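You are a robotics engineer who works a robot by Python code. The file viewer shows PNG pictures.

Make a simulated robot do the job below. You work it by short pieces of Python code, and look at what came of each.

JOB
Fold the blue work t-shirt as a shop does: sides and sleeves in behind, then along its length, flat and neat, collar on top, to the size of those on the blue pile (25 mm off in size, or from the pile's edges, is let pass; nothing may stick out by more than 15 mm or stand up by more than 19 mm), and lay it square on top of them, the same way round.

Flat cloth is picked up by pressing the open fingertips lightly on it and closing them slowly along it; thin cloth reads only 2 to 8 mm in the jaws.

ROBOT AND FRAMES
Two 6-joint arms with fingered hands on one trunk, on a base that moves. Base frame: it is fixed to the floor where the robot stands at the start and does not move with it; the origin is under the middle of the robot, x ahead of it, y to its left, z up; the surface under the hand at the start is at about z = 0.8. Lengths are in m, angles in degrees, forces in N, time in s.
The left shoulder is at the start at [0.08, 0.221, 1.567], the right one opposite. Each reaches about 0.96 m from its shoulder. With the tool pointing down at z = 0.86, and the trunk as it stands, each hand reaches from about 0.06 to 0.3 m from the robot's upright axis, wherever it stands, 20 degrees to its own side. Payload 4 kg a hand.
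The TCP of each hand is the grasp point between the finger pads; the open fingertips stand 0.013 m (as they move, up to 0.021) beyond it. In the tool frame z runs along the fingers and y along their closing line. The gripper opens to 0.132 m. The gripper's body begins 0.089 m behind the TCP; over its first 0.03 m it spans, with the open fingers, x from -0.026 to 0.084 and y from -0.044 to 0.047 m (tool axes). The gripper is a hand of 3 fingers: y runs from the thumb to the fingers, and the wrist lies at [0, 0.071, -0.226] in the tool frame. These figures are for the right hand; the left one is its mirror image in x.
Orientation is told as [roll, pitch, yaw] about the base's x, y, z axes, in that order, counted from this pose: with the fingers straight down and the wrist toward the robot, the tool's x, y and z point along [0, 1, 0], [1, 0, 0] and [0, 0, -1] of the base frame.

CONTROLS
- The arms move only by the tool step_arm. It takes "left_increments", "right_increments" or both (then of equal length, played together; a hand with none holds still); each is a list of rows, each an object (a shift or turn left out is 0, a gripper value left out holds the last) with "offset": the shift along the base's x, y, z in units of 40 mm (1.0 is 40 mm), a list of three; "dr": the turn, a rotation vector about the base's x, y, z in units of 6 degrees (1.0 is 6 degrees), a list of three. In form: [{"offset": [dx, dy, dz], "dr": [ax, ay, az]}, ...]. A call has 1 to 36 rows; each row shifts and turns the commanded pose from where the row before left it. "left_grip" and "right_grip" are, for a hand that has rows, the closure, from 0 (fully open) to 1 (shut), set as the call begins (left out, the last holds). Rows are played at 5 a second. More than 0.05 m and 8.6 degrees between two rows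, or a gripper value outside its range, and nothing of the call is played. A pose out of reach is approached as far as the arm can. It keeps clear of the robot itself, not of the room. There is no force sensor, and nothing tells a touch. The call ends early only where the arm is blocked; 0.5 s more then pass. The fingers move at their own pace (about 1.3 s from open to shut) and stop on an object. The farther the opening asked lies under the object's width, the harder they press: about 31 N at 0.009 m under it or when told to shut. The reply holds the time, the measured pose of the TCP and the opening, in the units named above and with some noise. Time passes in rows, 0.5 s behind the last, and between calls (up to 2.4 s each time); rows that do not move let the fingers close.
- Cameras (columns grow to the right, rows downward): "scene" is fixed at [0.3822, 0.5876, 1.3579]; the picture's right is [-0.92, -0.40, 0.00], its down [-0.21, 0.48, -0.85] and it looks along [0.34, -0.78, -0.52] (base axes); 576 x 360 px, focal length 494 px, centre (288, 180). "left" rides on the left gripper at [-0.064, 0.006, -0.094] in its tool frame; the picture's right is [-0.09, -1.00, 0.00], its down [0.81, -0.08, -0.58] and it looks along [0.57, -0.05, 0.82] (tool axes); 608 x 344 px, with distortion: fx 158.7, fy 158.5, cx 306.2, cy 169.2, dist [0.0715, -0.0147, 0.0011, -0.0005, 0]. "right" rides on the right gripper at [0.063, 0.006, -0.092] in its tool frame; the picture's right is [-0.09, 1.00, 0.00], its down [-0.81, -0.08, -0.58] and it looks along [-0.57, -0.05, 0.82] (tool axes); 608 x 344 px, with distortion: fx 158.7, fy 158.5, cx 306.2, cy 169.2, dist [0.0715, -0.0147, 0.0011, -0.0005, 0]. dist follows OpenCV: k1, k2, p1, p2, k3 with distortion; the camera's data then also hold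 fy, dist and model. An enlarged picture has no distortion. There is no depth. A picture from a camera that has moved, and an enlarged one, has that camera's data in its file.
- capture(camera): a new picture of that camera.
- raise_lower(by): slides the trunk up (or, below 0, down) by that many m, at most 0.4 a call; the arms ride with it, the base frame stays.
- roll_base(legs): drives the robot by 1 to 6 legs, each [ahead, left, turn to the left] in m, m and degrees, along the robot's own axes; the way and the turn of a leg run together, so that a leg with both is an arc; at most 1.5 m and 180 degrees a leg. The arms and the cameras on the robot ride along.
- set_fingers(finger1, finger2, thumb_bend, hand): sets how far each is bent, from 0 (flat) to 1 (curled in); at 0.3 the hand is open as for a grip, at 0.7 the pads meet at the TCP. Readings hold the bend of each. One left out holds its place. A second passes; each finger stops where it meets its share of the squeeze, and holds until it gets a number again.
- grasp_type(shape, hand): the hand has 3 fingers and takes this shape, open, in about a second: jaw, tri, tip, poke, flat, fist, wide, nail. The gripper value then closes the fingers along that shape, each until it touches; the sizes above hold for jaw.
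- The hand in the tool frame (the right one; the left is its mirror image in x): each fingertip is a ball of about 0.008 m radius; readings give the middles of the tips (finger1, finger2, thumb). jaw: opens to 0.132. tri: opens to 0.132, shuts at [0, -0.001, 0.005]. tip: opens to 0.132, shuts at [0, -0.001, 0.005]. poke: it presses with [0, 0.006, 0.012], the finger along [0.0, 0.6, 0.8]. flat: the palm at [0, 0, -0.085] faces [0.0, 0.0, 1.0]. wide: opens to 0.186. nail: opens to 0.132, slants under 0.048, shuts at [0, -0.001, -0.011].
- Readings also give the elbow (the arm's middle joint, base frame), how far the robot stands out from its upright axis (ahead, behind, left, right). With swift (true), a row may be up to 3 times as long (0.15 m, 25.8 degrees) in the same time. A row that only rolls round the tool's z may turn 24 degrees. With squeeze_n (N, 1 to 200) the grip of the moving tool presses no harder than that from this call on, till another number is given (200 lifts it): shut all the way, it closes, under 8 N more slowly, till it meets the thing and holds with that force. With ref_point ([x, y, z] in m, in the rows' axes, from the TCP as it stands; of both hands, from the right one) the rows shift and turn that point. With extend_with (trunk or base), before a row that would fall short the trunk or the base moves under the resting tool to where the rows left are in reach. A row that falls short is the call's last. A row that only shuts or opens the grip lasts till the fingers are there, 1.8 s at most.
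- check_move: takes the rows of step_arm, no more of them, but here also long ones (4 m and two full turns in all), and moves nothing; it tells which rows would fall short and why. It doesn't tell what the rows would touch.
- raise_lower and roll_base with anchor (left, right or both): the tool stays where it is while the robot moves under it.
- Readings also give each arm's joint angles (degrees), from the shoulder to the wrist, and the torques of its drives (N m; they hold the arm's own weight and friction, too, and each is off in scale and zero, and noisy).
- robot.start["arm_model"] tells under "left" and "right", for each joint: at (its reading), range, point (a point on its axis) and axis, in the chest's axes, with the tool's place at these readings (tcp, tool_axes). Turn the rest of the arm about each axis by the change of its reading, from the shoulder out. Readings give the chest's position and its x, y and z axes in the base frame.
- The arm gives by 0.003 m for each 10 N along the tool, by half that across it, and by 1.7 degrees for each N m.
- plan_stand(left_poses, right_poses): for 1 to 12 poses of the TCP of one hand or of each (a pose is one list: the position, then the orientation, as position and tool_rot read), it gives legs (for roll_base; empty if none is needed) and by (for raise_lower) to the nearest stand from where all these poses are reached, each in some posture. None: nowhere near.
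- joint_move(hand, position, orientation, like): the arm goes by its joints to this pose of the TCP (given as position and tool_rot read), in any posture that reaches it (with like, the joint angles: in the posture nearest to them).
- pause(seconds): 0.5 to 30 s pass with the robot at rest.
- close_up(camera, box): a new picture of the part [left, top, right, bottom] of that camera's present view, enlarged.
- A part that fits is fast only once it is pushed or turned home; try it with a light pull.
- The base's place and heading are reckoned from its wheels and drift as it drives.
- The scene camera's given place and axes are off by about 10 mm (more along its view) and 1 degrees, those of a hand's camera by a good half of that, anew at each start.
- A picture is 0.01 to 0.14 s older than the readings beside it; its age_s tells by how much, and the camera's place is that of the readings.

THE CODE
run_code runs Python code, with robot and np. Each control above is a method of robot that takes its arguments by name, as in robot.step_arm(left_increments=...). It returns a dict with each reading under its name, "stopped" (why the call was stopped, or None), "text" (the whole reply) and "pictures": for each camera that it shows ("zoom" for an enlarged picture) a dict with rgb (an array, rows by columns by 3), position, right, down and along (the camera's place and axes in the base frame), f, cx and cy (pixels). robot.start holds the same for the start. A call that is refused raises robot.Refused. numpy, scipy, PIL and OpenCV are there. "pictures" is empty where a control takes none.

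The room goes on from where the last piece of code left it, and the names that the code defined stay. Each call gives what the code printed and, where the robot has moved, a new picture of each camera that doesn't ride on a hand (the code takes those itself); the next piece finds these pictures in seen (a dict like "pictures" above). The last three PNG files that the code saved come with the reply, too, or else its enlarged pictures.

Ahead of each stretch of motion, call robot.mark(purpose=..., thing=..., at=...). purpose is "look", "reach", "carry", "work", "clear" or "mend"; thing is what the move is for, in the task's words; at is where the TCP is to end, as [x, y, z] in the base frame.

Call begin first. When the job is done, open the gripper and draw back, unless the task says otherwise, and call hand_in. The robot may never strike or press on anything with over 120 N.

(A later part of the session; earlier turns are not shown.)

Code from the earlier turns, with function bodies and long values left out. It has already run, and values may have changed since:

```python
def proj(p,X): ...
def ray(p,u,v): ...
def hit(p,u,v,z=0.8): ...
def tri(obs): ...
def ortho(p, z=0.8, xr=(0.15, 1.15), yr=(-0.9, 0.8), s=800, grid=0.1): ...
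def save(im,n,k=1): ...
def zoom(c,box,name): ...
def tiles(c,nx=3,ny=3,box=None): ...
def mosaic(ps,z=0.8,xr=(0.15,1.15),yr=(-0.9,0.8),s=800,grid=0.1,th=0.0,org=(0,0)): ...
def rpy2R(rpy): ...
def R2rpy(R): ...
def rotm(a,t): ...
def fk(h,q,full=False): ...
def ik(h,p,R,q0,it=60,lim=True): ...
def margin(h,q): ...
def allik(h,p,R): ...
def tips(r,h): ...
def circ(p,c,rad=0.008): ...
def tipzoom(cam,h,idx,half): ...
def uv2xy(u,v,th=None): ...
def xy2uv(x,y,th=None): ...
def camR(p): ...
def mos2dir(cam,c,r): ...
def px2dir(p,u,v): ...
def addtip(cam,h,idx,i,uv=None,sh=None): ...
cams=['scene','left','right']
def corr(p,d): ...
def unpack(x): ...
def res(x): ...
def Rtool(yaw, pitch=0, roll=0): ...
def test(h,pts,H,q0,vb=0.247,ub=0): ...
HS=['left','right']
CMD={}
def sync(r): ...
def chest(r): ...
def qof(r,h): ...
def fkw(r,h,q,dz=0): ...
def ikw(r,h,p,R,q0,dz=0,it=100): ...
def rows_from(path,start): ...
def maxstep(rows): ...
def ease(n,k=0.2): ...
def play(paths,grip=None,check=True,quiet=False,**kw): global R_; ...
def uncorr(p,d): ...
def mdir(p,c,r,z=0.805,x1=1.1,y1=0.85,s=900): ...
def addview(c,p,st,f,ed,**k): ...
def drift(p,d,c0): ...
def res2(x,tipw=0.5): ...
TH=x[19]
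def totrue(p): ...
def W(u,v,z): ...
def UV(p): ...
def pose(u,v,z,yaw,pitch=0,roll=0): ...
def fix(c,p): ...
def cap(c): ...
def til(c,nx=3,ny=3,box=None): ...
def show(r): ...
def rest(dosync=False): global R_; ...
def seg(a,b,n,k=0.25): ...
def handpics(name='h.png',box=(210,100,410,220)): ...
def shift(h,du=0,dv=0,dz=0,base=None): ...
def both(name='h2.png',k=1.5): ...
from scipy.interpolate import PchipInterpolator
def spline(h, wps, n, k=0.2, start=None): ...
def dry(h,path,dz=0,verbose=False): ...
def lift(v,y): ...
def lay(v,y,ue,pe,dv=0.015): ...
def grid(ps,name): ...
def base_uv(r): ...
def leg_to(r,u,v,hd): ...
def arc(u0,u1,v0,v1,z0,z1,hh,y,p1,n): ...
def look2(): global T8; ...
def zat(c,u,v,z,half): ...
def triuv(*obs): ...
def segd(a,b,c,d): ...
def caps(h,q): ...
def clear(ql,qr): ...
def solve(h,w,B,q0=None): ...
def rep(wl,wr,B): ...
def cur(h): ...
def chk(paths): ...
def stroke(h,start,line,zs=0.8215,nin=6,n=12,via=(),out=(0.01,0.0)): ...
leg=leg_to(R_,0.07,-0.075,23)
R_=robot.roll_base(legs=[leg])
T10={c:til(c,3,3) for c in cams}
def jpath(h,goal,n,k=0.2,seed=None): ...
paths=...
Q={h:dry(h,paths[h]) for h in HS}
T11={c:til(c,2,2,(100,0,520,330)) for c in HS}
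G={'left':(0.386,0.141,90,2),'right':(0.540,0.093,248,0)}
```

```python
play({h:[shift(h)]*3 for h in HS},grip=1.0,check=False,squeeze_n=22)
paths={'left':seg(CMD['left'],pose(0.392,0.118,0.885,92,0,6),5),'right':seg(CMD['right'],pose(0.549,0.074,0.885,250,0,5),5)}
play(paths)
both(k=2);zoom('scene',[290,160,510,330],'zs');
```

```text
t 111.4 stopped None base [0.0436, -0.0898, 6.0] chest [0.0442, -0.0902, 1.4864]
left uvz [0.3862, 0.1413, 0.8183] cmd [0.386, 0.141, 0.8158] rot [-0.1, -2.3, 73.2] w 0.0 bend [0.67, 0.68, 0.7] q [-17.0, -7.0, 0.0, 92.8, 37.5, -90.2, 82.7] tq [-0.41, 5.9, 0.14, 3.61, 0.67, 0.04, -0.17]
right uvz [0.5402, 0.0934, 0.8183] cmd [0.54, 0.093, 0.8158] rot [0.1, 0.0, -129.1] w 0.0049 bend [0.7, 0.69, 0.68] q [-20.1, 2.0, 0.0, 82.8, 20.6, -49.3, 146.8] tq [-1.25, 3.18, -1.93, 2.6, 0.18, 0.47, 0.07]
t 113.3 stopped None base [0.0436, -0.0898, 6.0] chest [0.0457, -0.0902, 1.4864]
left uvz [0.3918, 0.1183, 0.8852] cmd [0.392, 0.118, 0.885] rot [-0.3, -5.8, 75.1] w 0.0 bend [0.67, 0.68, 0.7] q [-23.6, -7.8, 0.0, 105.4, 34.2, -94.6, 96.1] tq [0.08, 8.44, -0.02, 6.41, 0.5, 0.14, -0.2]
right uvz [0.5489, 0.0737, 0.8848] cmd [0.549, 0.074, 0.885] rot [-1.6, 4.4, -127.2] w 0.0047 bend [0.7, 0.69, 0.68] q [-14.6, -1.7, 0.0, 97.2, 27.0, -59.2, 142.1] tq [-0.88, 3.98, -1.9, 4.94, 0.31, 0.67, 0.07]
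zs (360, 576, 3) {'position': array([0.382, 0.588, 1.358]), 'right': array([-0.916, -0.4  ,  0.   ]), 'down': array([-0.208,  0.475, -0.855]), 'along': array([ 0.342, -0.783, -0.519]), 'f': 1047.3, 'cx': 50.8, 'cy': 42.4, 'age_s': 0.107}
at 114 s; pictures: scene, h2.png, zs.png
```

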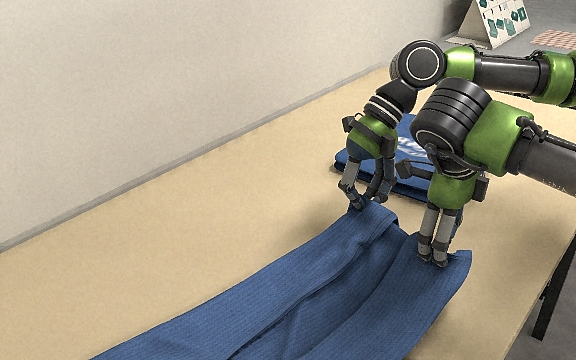

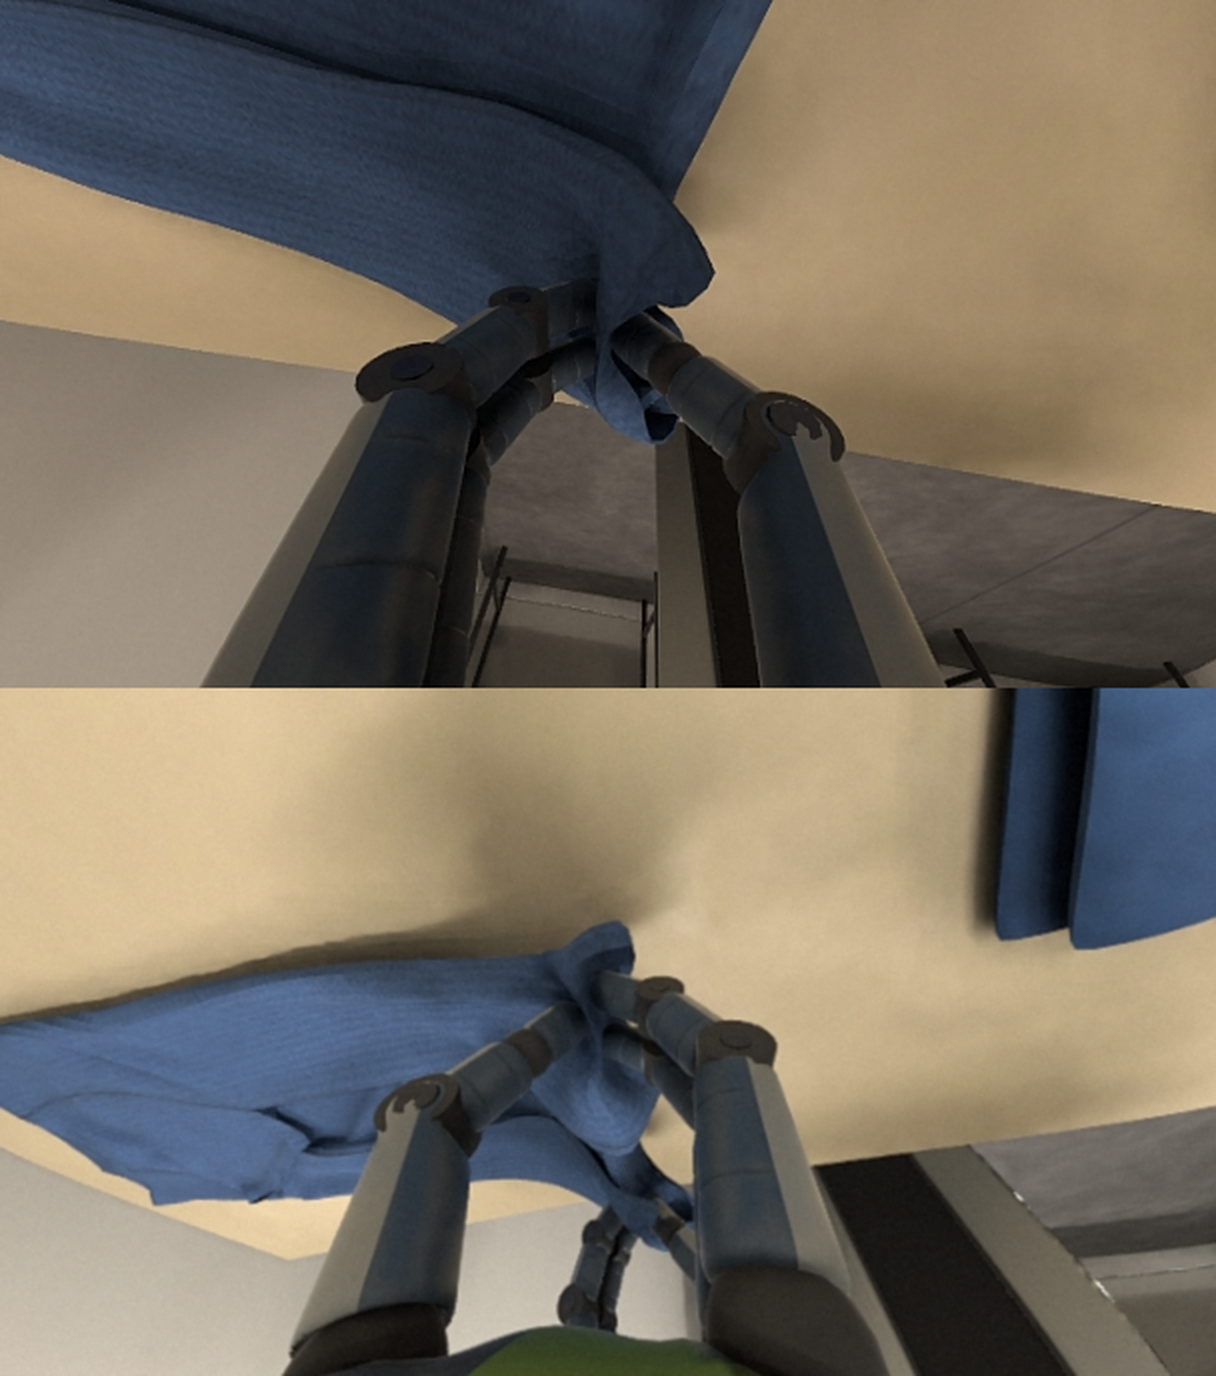

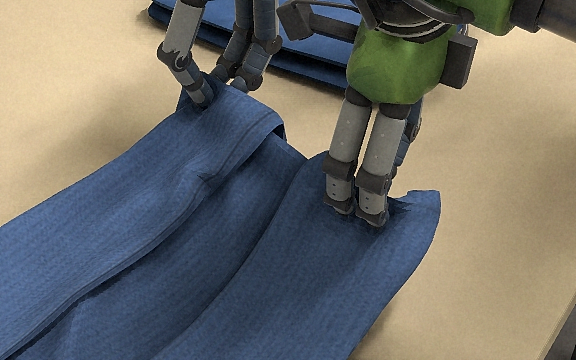

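```python
def zb(c,box): return fix(c,robot.close_up(camera=c,box=box)['pictures']['zoom'])
ZA=[zb('right',[270,200,370,280]),zb('left',[260,120,380,235]),zb('scene',[390,215,486,285]),zb('left',[280,0,440,150])]
grid(ZA,'z.png')
```

```text
at 114 s; pictures: z.png
```

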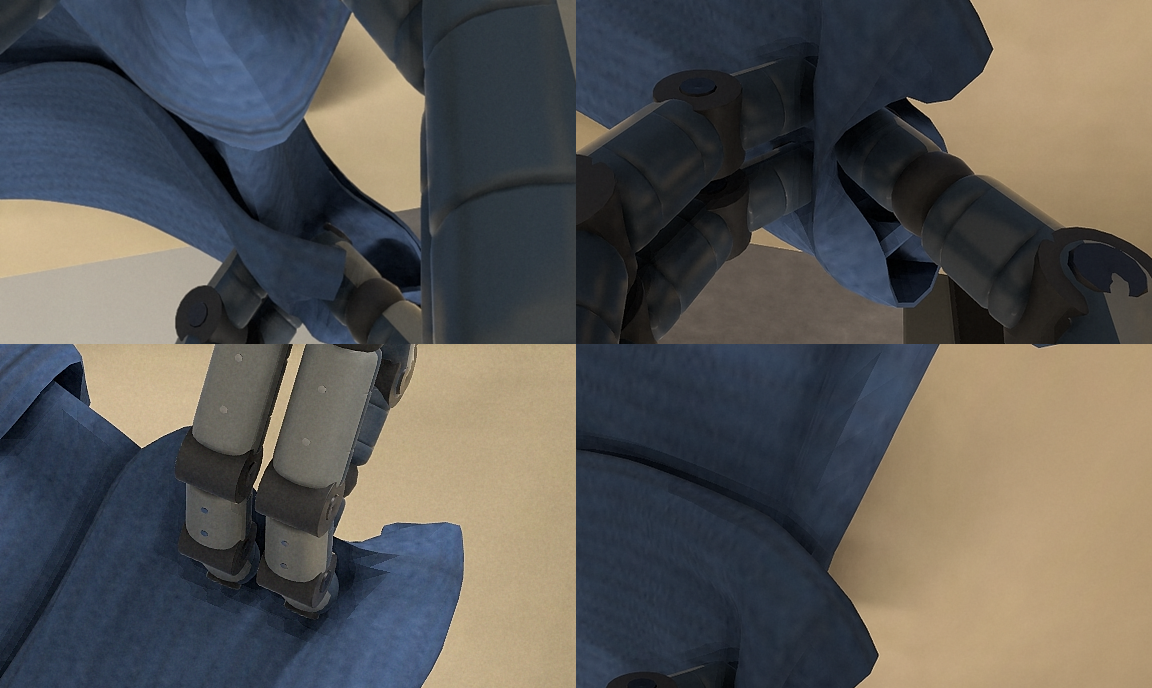

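```python
def pair(cs,sp=0.166,yl=108,yr=266,pit=0):
    # cs: rows of (u,v,z,angle of the strip's axis toward +u,roll)
    L=[];R=[]
    for u,v,z,a,ro in cs:
        t=np.array([np.cos(np.radians(a)),-np.sin(np.radians(a))])*sp/2
        L.append((u-t[0],v-t[1],z,yl-a,pit,ro));R.append((u+t[0],v+t[1],z,yr-a,pit,ro))
    return L,R
def pairpath(cs,n,k=0.2,**kw):
    A=np.array(cs,float)
    d=np.r_[0,np.cumsum(np.linalg.norm(np.diff(A[:,:3],axis=0),axis=1)+0.002*np.abs(np.diff(A[:,3:],axis=0)).max(1))];d/=d[-1]
    f=PchipInterpolator(d,A,axis=0);L,R=pair([f(s) for s in (ease(n,k) if k else (np.arange(n)+1)/n)],**kw)
    return {'left':[pose(*w) for w in L],'right':[pose(*w) for w in R]}
def test2(paths,dz=0):
    Q={h:dry(h,paths[h],dz) for h in HS};print('clear',round(min(clear(a,b) for a,b in zip(Q['left'],Q['right'])),3))
paths=pairpath([(0.4705,0.096,0.885,15.7,6),(0.51,0.095,0.97,11,9),(0.565,0.06,1.02,3,12),(0.575,-0.07,1.02,0,14)],20)
test2(paths)
robot.mark(purpose='mend',thing='blue work t-shirt',at=W(0.492,-0.07,1.02).tolist())
play(paths)
T12={c:til(c,2,2) for c in cams}
save(np.vstack([mosaic(T12[c],z=0.808,xr=(0.35,0.80),yr=(-0.15,0.72),s=1300,grid=0.05,th=TH) for c in ['scene','right']]),'m.png')
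both(k=2);
```

```text
left min [ -52.   -7.   98.   15. -103.   96.] max [-23.  18. 112.  34. -93. 139.] end [-52.  18.  98.  15. -93. 139.] step 3.6 (np.float64(0.0231), np.float64(2.16))
right min [-14.  -1.  96.  29. -96. 115.] max [ 17.  12. 104.  53. -59. 140.] end [ 17.   9. 104.  53. -96. 115.] step 3.0 (np.float64(0.0219), np.float64(2.16))
clear 0.013
t 119.1 stopped None base [0.0436, -0.0898, 6.0] chest [0.0465, -0.0918, 1.4864]
left uvz [0.4922, -0.0709, 1.0195] cmd [0.492, -0.07, 1.02] rot [-4.5, -13.2, 91.6] w 0.0 bend [0.67, 0.68, 0.7] q [-52.1, 16.9, 0.0, 99.2, 15.0, -93.2, 139.4] tq [0.47, 20.93, 0.22, 6.22, 0.38, 0.15, -0.21]
right uvz [0.6577, -0.0707, 1.0191] cmd [0.658, -0.07, 1.02] rot [-1.0, 13.8, -111.3] w 0.0046 bend [0.7, 0.7, 0.68] q [16.9, 8.5, 0.0, 104.9, 53.2, -96.4, 115.5] tq [-1.22, 5.78, -1.78, 4.35, 0.79, 0.64, 0.04]
at 119 s; pictures: scene, m.png, h2.png
```

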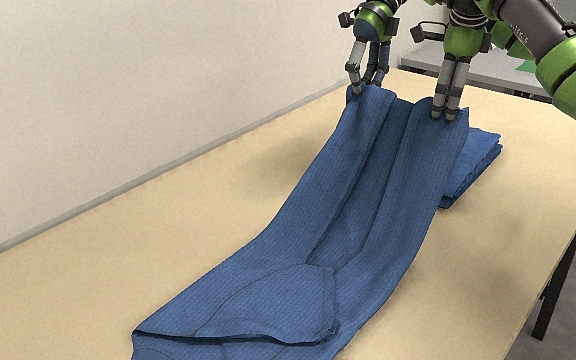

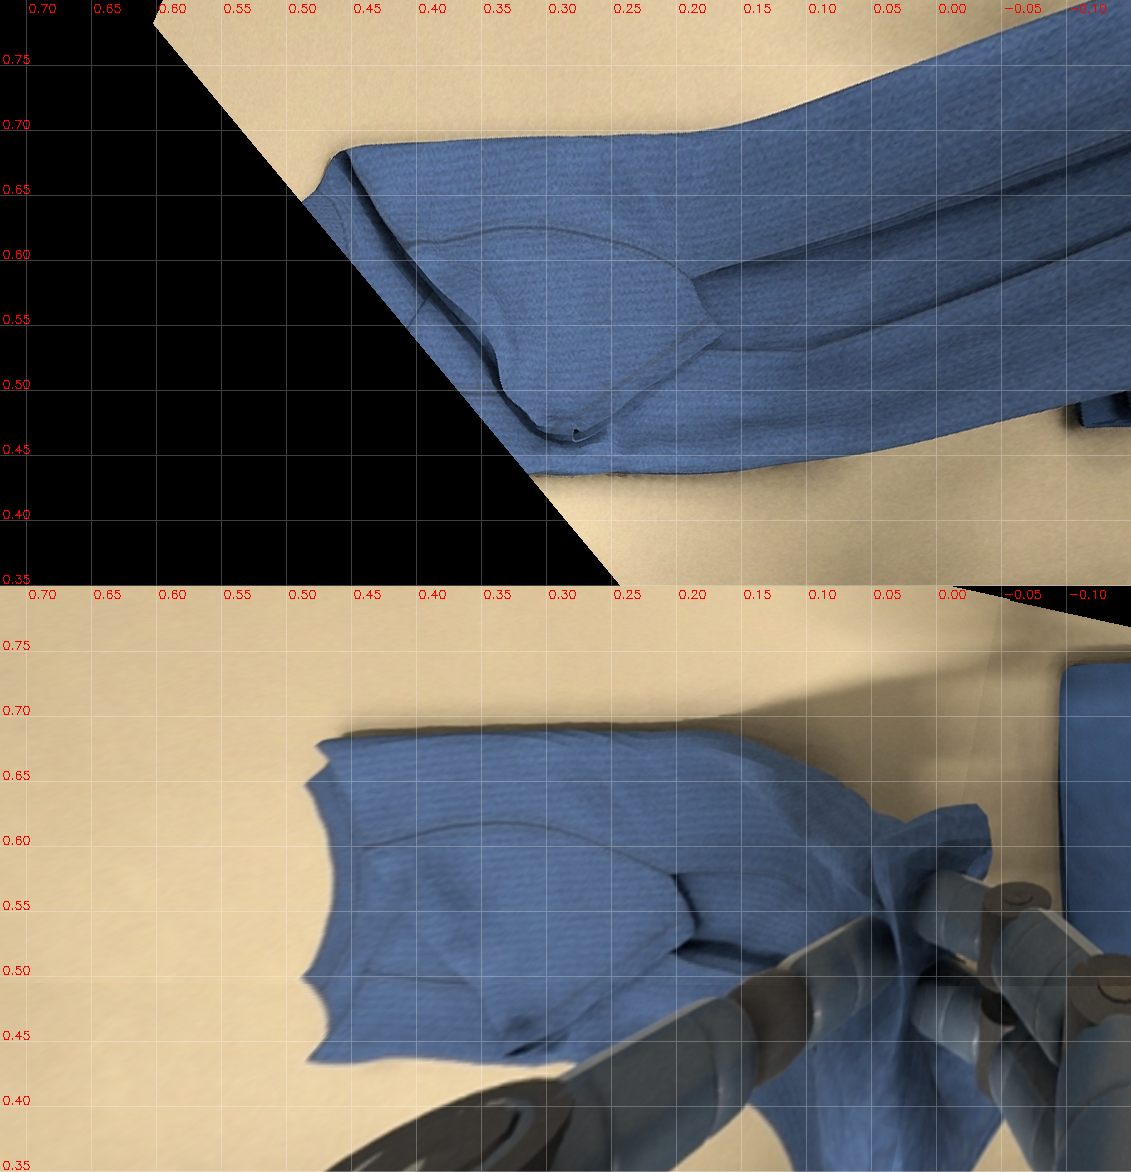

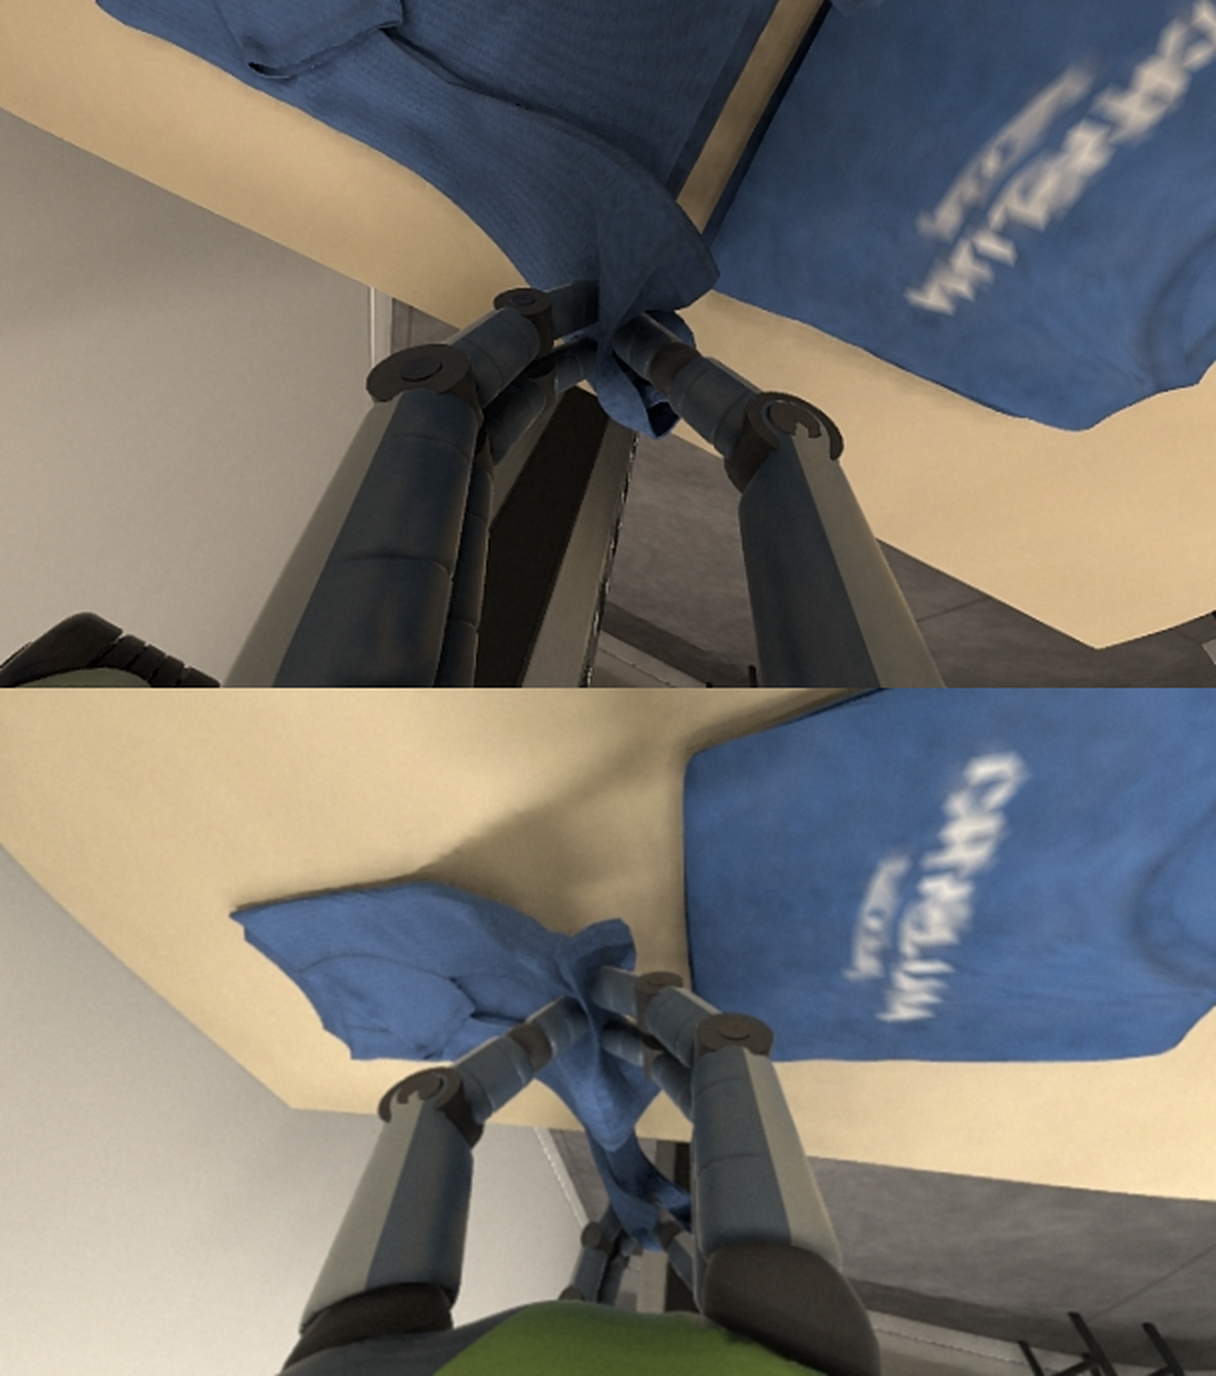

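```python
T12={c:til(c,3,3) for c in cams};R12=R_
save(np.hstack([mosaic(T12[c],z=0.836,xr=(0.42,0.80),yr=(-0.50,-0.06),s=1500,grid=0.02,th=TH) for c in HS]),'m.png')
save(np.hstack([mosaic(T12[c],z=0.812,xr=(0.38,0.76),yr=(0.10,0.54),s=1500,grid=0.02,th=TH) for c in ['scene','right']]),'m2.png')
for c in cams: print(c,xy2uv(*T12[c][0]['position'][:2]),T12[c][0]['position'][2])
```

```text
scene [0.187 0.683] 1.3578696906980168
left [ 0.553 -0.067] 1.114144323679241
right [ 0.726 -0.113] 1.1160168735300404
at 119 s; pictures: m.png, m2.png
```

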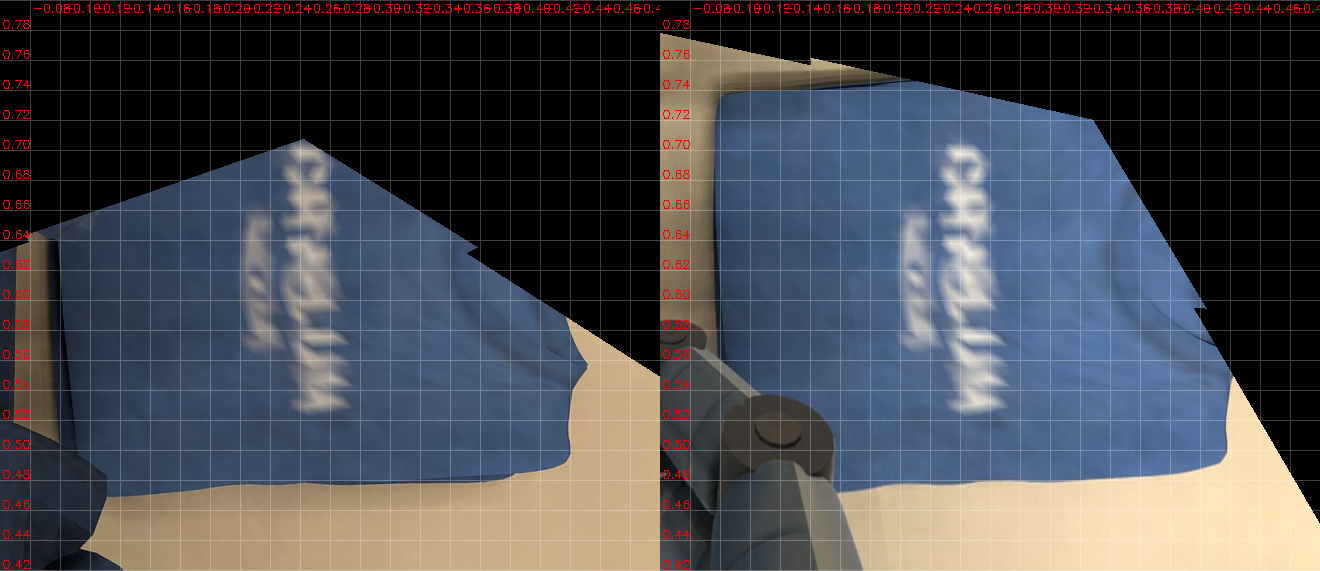

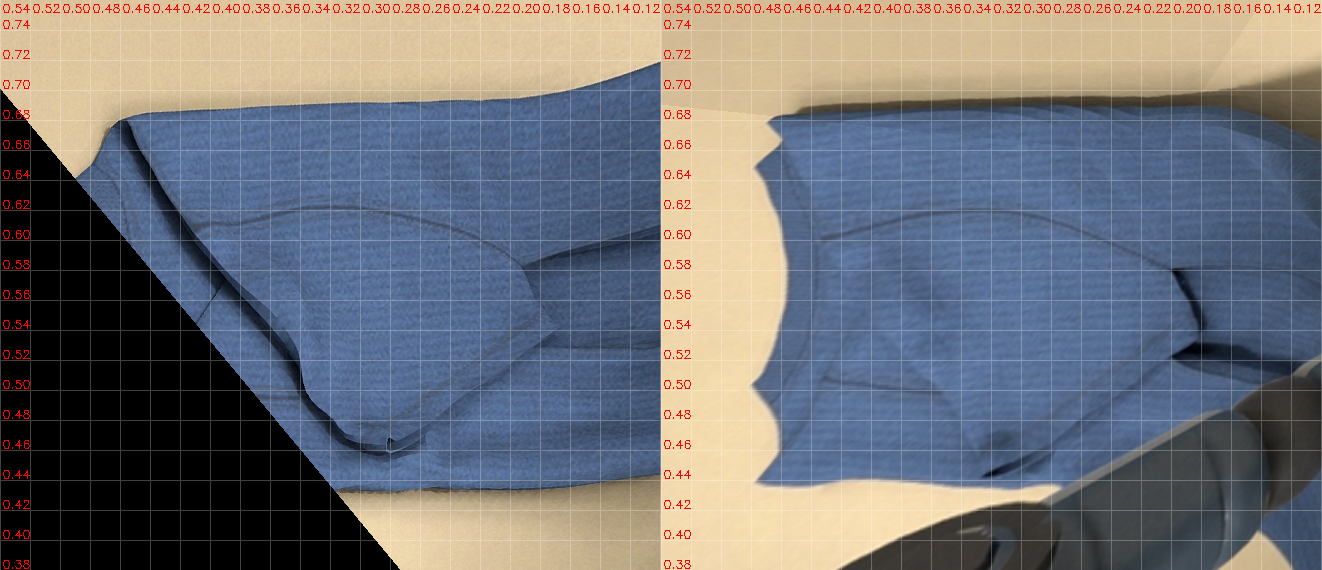

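```python
robot.mark(purpose='work',thing='blue work t-shirt',at=W(0.49,0.45,0.84).tolist())
b=base_uv(R_);leg=leg_to(R_,b[0],b[1]+0.315,b[2]);leg[2]=0.0;print(b,leg)
old=R_
R_=robot.roll_base(legs=[leg]);print(R_['stopped'],base_uv(R_))
sync(R_);show(R_)
both(k=2);
```

```text
[ 0.07  -0.066 23.046] [0.12331378064013222, 0.2898598135379193, 0.0]
None [ 0.068  0.248 22.946]
t 122.1 stopped None base [0.1338, 0.211, 5.9] chest [0.1358, 0.2068, 1.4864]
left uvz [0.4899, 0.2404, 1.0201] cmd [0.4899, 0.2404, 1.0201] rot [-4.5, -13.2, 91.5] w 0.0 bend [0.67, 0.68, 0.7] q [-52.1, 17.0, 0.0, 99.3, 15.1, -93.3, 139.4] tq [0.69, 19.57, -0.21, 6.48, 0.29, 0.2, -0.21]
right uvz [0.6558, 0.2402, 1.0191] cmd [0.6558, 0.2402, 1.0191] rot [-1.0, 13.9, -111.4] w 0.0046 bend [0.7, 0.7, 0.68] q [16.9, 8.6, 0.0, 104.9, 53.2, -96.4, 115.5] tq [-1.7, 6.38, -1.95, 4.2, 0.74, 0.74, 0.07]
at 123 s; pictures: scene, h2.png
```

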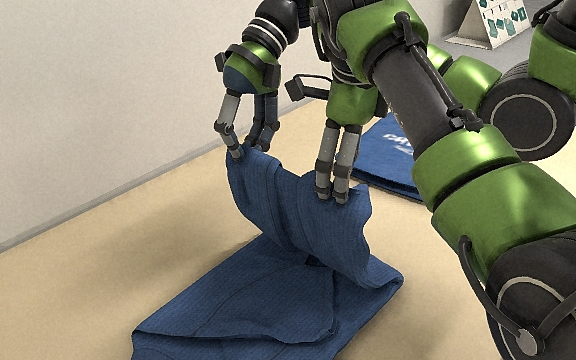

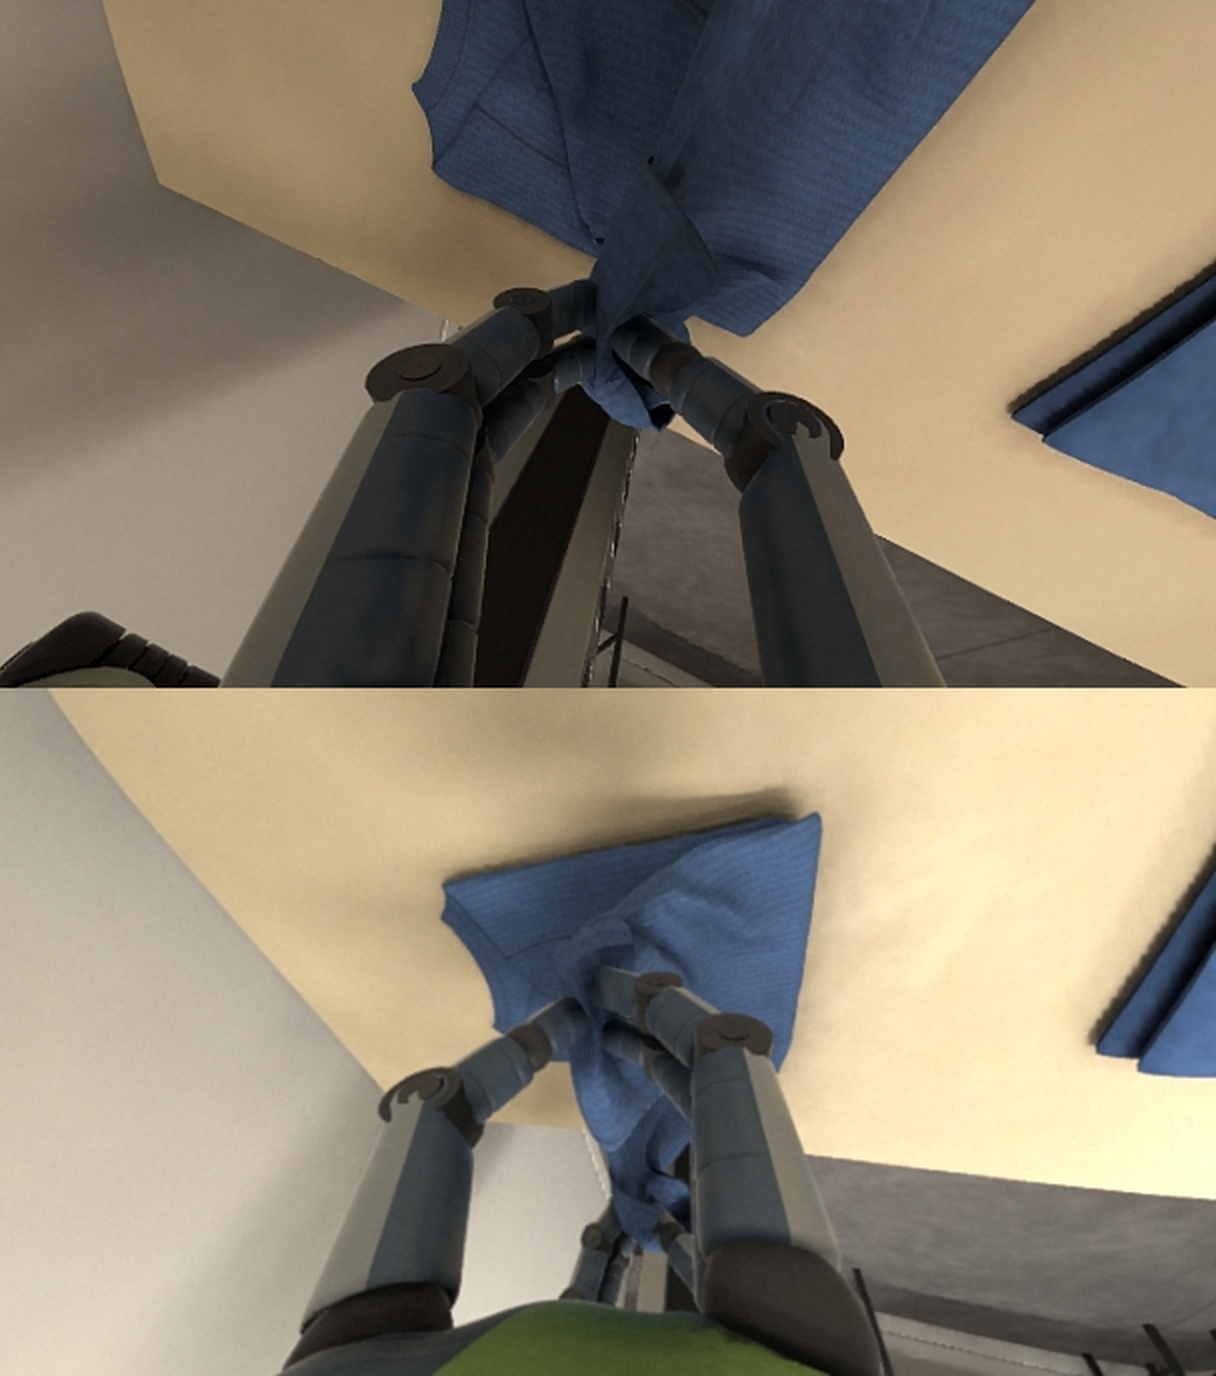

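```python
rest(True)
T13={c:til(c,2,2) for c in cams}
save(np.vstack([mosaic(T13[c],z=0.808,xr=(0.38,0.80),yr=(-0.20,0.62),s=1300,grid=0.02,th=TH) for c in HS]),'m.png')
c0=(UV(CMD['left'][0])+UV(CMD['right'][0]))/2;print(c0)
paths=pairpath([(c0[0],c0[1],c0[2],0,14),(0.572,0.325,0.995,0,-4),(0.571,0.395,0.93,0,-20),(0.570,0.445,0.848,0,-30)],14,0.2)
test2(paths);chk(paths)
```

```text
t 124.1 stopped None base [0.1338, 0.211, 5.9] chest [0.1361, 0.2077, 1.4864]
left uvz [0.49, 0.2412, 1.02] cmd [0.49, 0.2412, 1.02] rot [-4.4, -13.2, 91.5] w 0.0 bend [0.67, 0.68, 0.7] q [-52.1, 16.9, 0.0, 99.3, 15.1, -93.3, 139.4] tq [0.16, 20.28, 0.15, 6.15, 0.2, 0.21, -0.21]
right uvz [0.6558, 0.241, 1.0192] cmd [0.6558, 0.241, 1.0192] rot [-1.0, 13.8, -111.4] w 0.0046 bend [0.7, 0.7, 0.68] q [16.9, 8.6, 0.0, 104.9, 53.2, -96.4, 115.5] tq [-1.18, 6.17, -1.94, 4.38, 0.83, 0.64, 0.02]
[0.573 0.241 1.02 ]
left min [-51.   5.  65.  16. -93.  85.] max [ -5.  17. 104.  68. -88. 139.] end [ -5.  11.  65.  68. -91.  85.] step 7.2 (np.float64(0.0268), np.float64(4.74))
right UNREACHED [0.653 0.445 0.848] [-22.  56.   2.   7. -46. 134.] 0.004665000175084029
right min [-22.   9.   2.   7. -96. 116.] max [ 16.  56. 104.  52. -46. 135.] end [-22.  56.   2.   7. -46. 134.] step 18.5 (np.float64(0.0268), np.float64(4.74))
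clear 0.014
every row is in reach
at 124 s; pictures: scene, m.png
```

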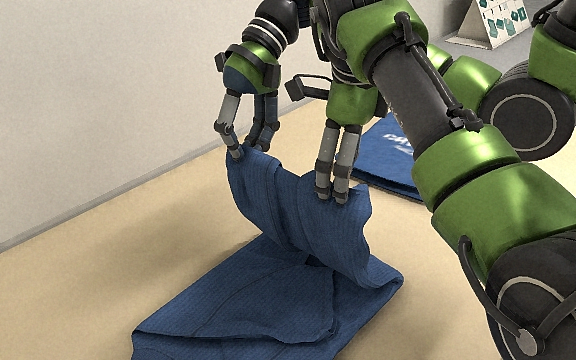

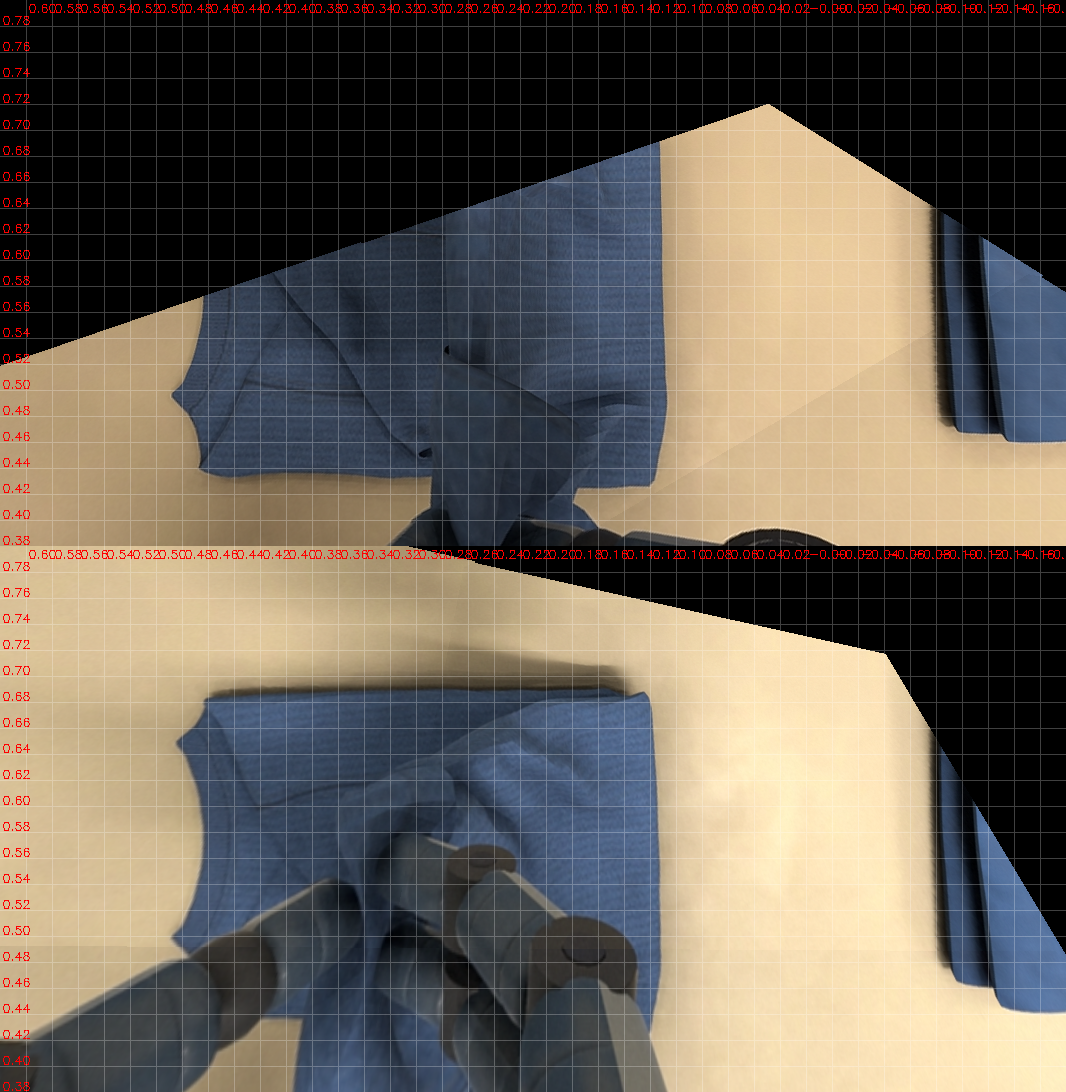

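```python
paths=pairpath([(c0[0],c0[1],c0[2],0,14),(0.572,0.33,0.995,0,-2),(0.570,0.405,0.93,0,-12),(0.568,0.452,0.85,0,-18)],14,0.2)
test2(paths)
play(paths)
T13={c:til(c,2,2) for c in cams}
save(np.vstack([mosaic(T13[c],z=0.815,xr=(0.38,0.76),yr=(0.08,0.62),s=1500,grid=0.02,th=TH) for c in ['scene','right']]),'m.png')
both(k=2);
```

```text
left min [-51.   5.  76.  16. -93.  90.] max [ -8.  17. 105.  58. -87. 139.] end [ -8.   8.  76.  58. -87.  90.] step 5.5 (np.float64(0.0272), np.float64(3.99))
right min [-19.   9.  43.  16. -96. 116.] max [ 16.  34. 104.  52. -61. 130.] end [-19.  34.  43.  16. -61. 130.] step 9.2 (np.float64(0.0272), np.float64(3.99))
clear 0.014
t 127.9 stopped None base [0.1338, 0.211, 5.9] chest [0.1368, 0.21, 1.4864]
left uvz [0.4848, 0.4527, 0.8498] cmd [0.485, 0.452, 0.85] rot [5.6, 17.1, 91.6] w 0.0 bend [0.67, 0.68, 0.7] q [-8.6, 6.9, 0.0, 77.0, 57.4, -87.4, 90.7] tq [0.03, 14.93, -0.06, 6.31, 0.89, -0.08, -0.17]
right uvz [0.6508, 0.4523, 0.8496] cmd [0.651, 0.452, 0.85] rot [1.1, -17.8, -111.4] w 0.0043 bend [0.7, 0.69, 0.68] q [-19.3, 32.8, 0.0, 46.0, 16.3, -62.4, 130.6] tq [-0.85, 11.28, -1.99, 4.13, 0.31, 0.53, 0.0]
at 131 s; pictures: scene, m.png, h2.png
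```

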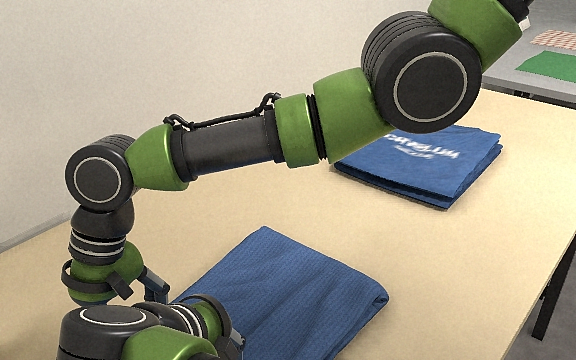

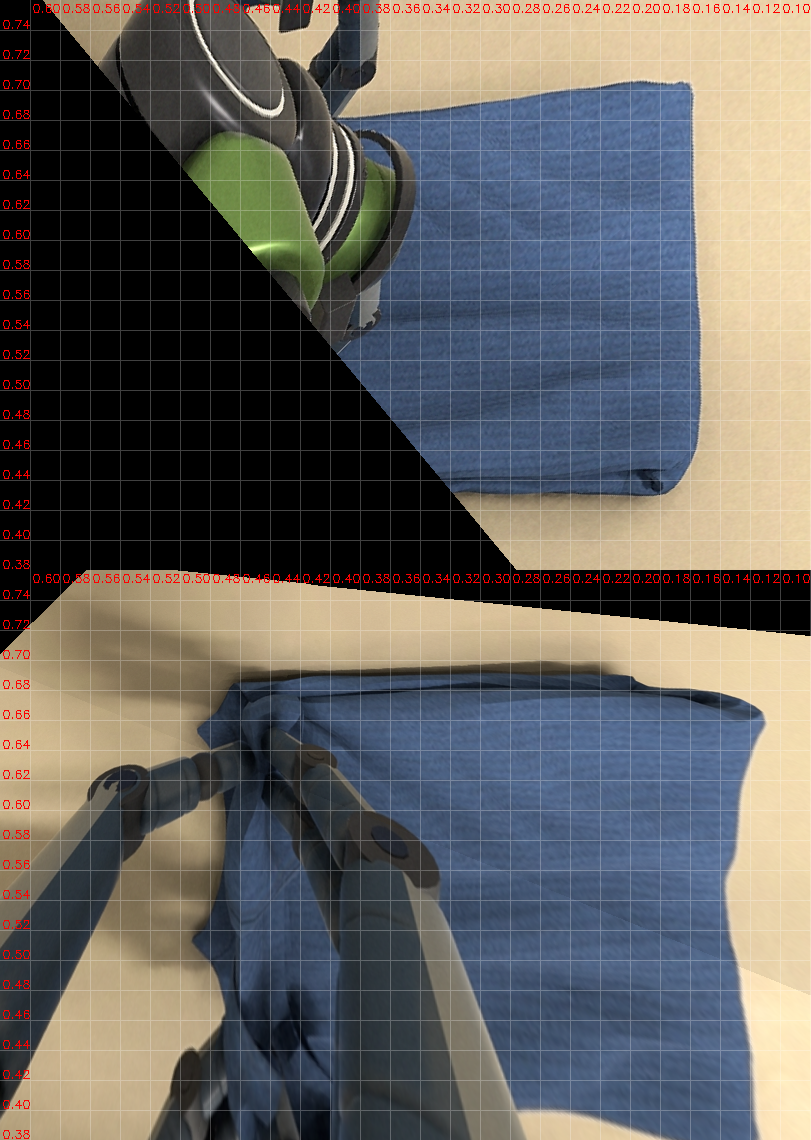

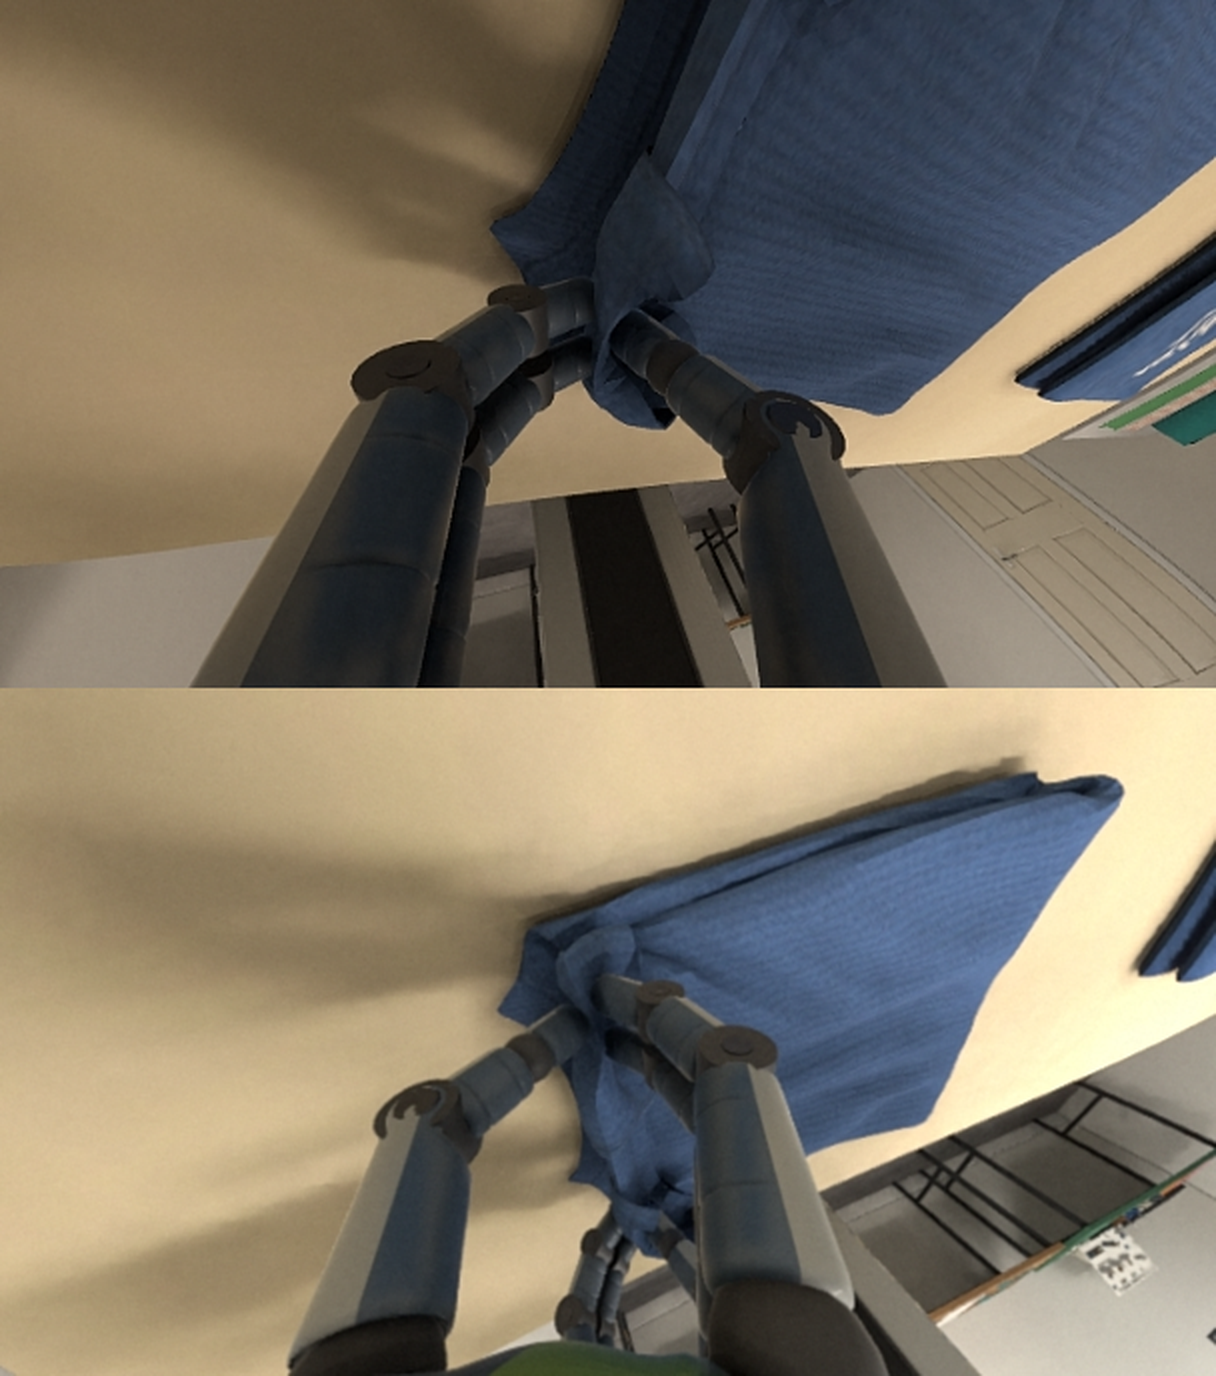

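```python
ZA=[zb('scene',[225,205,321,265]),zb('right',[500,20,590,75]),zb('scene',[330,265,426,325]),zb('left',[410,170,490,220]),zb('left',[490,160,560,205]),zb('scene',[410,170,490,220])]
grid(ZA,'z.png')
```

```text
at 131 s; pictures: z.png
```

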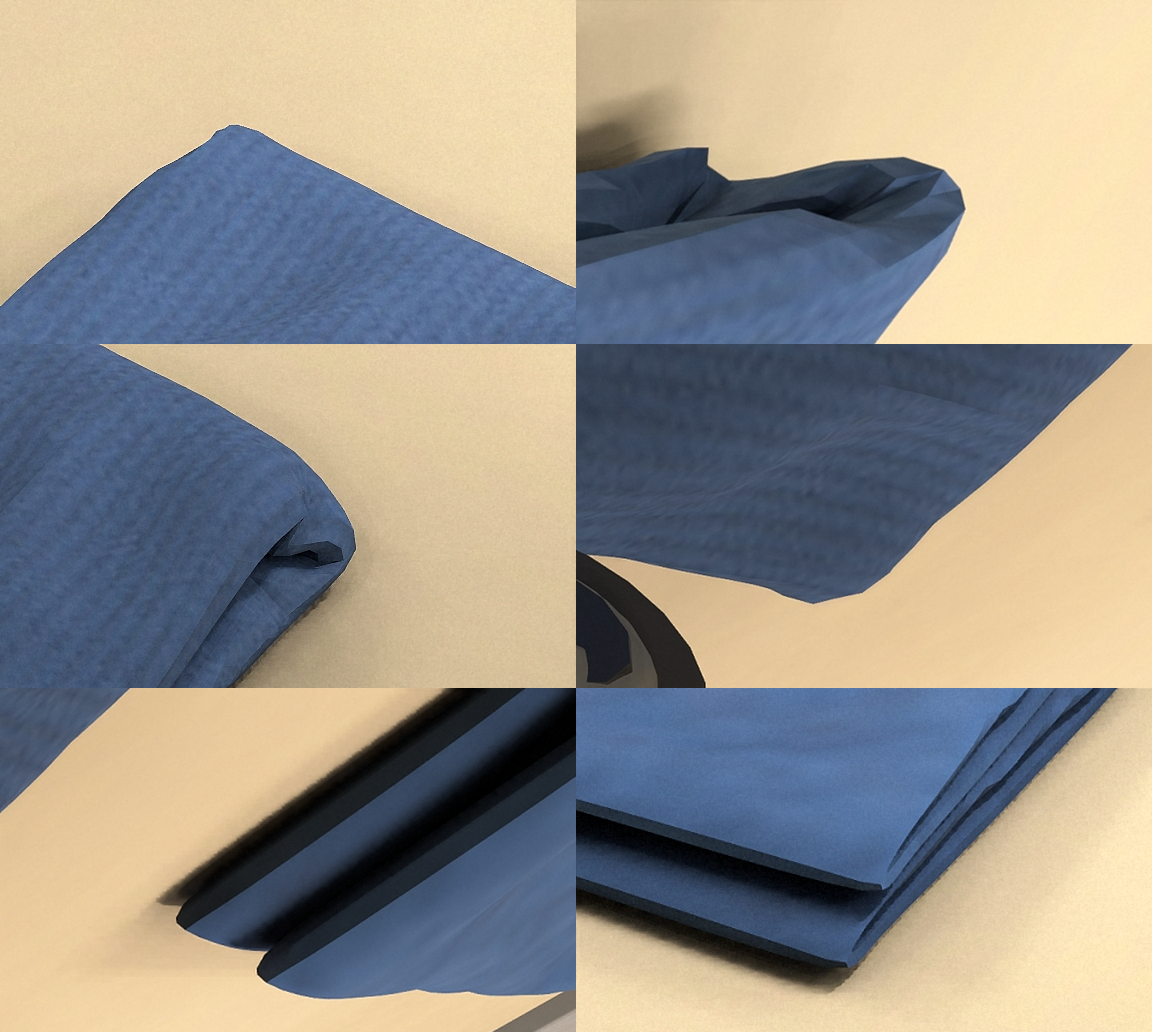

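```python
robot.mark(purpose='mend',thing='blue work t-shirt',at=W(0.485,0.422,0.85).tolist())
pa=pairpath([(0.568,0.452,0.85,0,-18),(0.569,0.41,0.95,0,-12),(0.570,0.33,1.03,0,-2),(0.571,0.255,1.045,0,8),(0.571,0.245,1.02,0,10),(0.571,0.30,0.99,0,0),(0.570,0.375,0.925,0,-13),(0.569,0.424,0.848,0,-22)],26,0.12)
test2(pa)
play(pa)
def fold_view():
    global T13
    T13={c:til(c,2,2) for c in cams}
    save(np.vstack([mosaic(T13[c],z=0.815,xr=(0.38,0.76),yr=(0.08,0.62),s=1500,grid=0.02,th=TH) for c in ['scene','right']]),'m.png')
    both(k=2)
fold_view()
```

```text
left min [-50.   5.  74.  19. -95.  90.] max [ -9.  16. 109.  62. -85. 139.] end [-11.   8.  74.  62. -85.  90.] step 6.2 (np.float64(0.0279), np.float64(4.66))
right min [-19.  10.  45.  13. -99. 117.] max [ 15.  33. 107.  49. -63. 131.] end [-18.  32.  46.  13. -65. 131.] step 8.5 (np.float64(0.0279), np.float64(4.66))
clear 0.013
t 137.2 stopped None base [0.1338, 0.211, 5.9] chest [0.1365, 0.2098, 1.4864]
left uvz [0.4855, 0.4242, 0.8473] cmd [0.486, 0.424, 0.848] rot [6.9, 20.7, 92.2] w 0.0 bend [0.67, 0.68, 0.7] q [-10.7, 6.9, 0.0, 75.1, 61.3, -85.3, 90.6] tq [-0.12, 15.75, -0.01, 5.5, 1.05, -0.04, -0.24]
right uvz [0.6513, 0.4245, 0.8478] cmd [0.652, 0.424, 0.848] rot [1.6, -21.7, -111.4] w 0.0046 bend [0.7, 0.69, 0.68] q [-18.4, 31.1, 0.0, 48.4, 12.9, -65.7, 131.1] tq [-0.67, 10.63, -1.92, 3.94, 0.21, 0.43, 0.02]
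at 145 s; pictures: scene, m.png, h2.png
```

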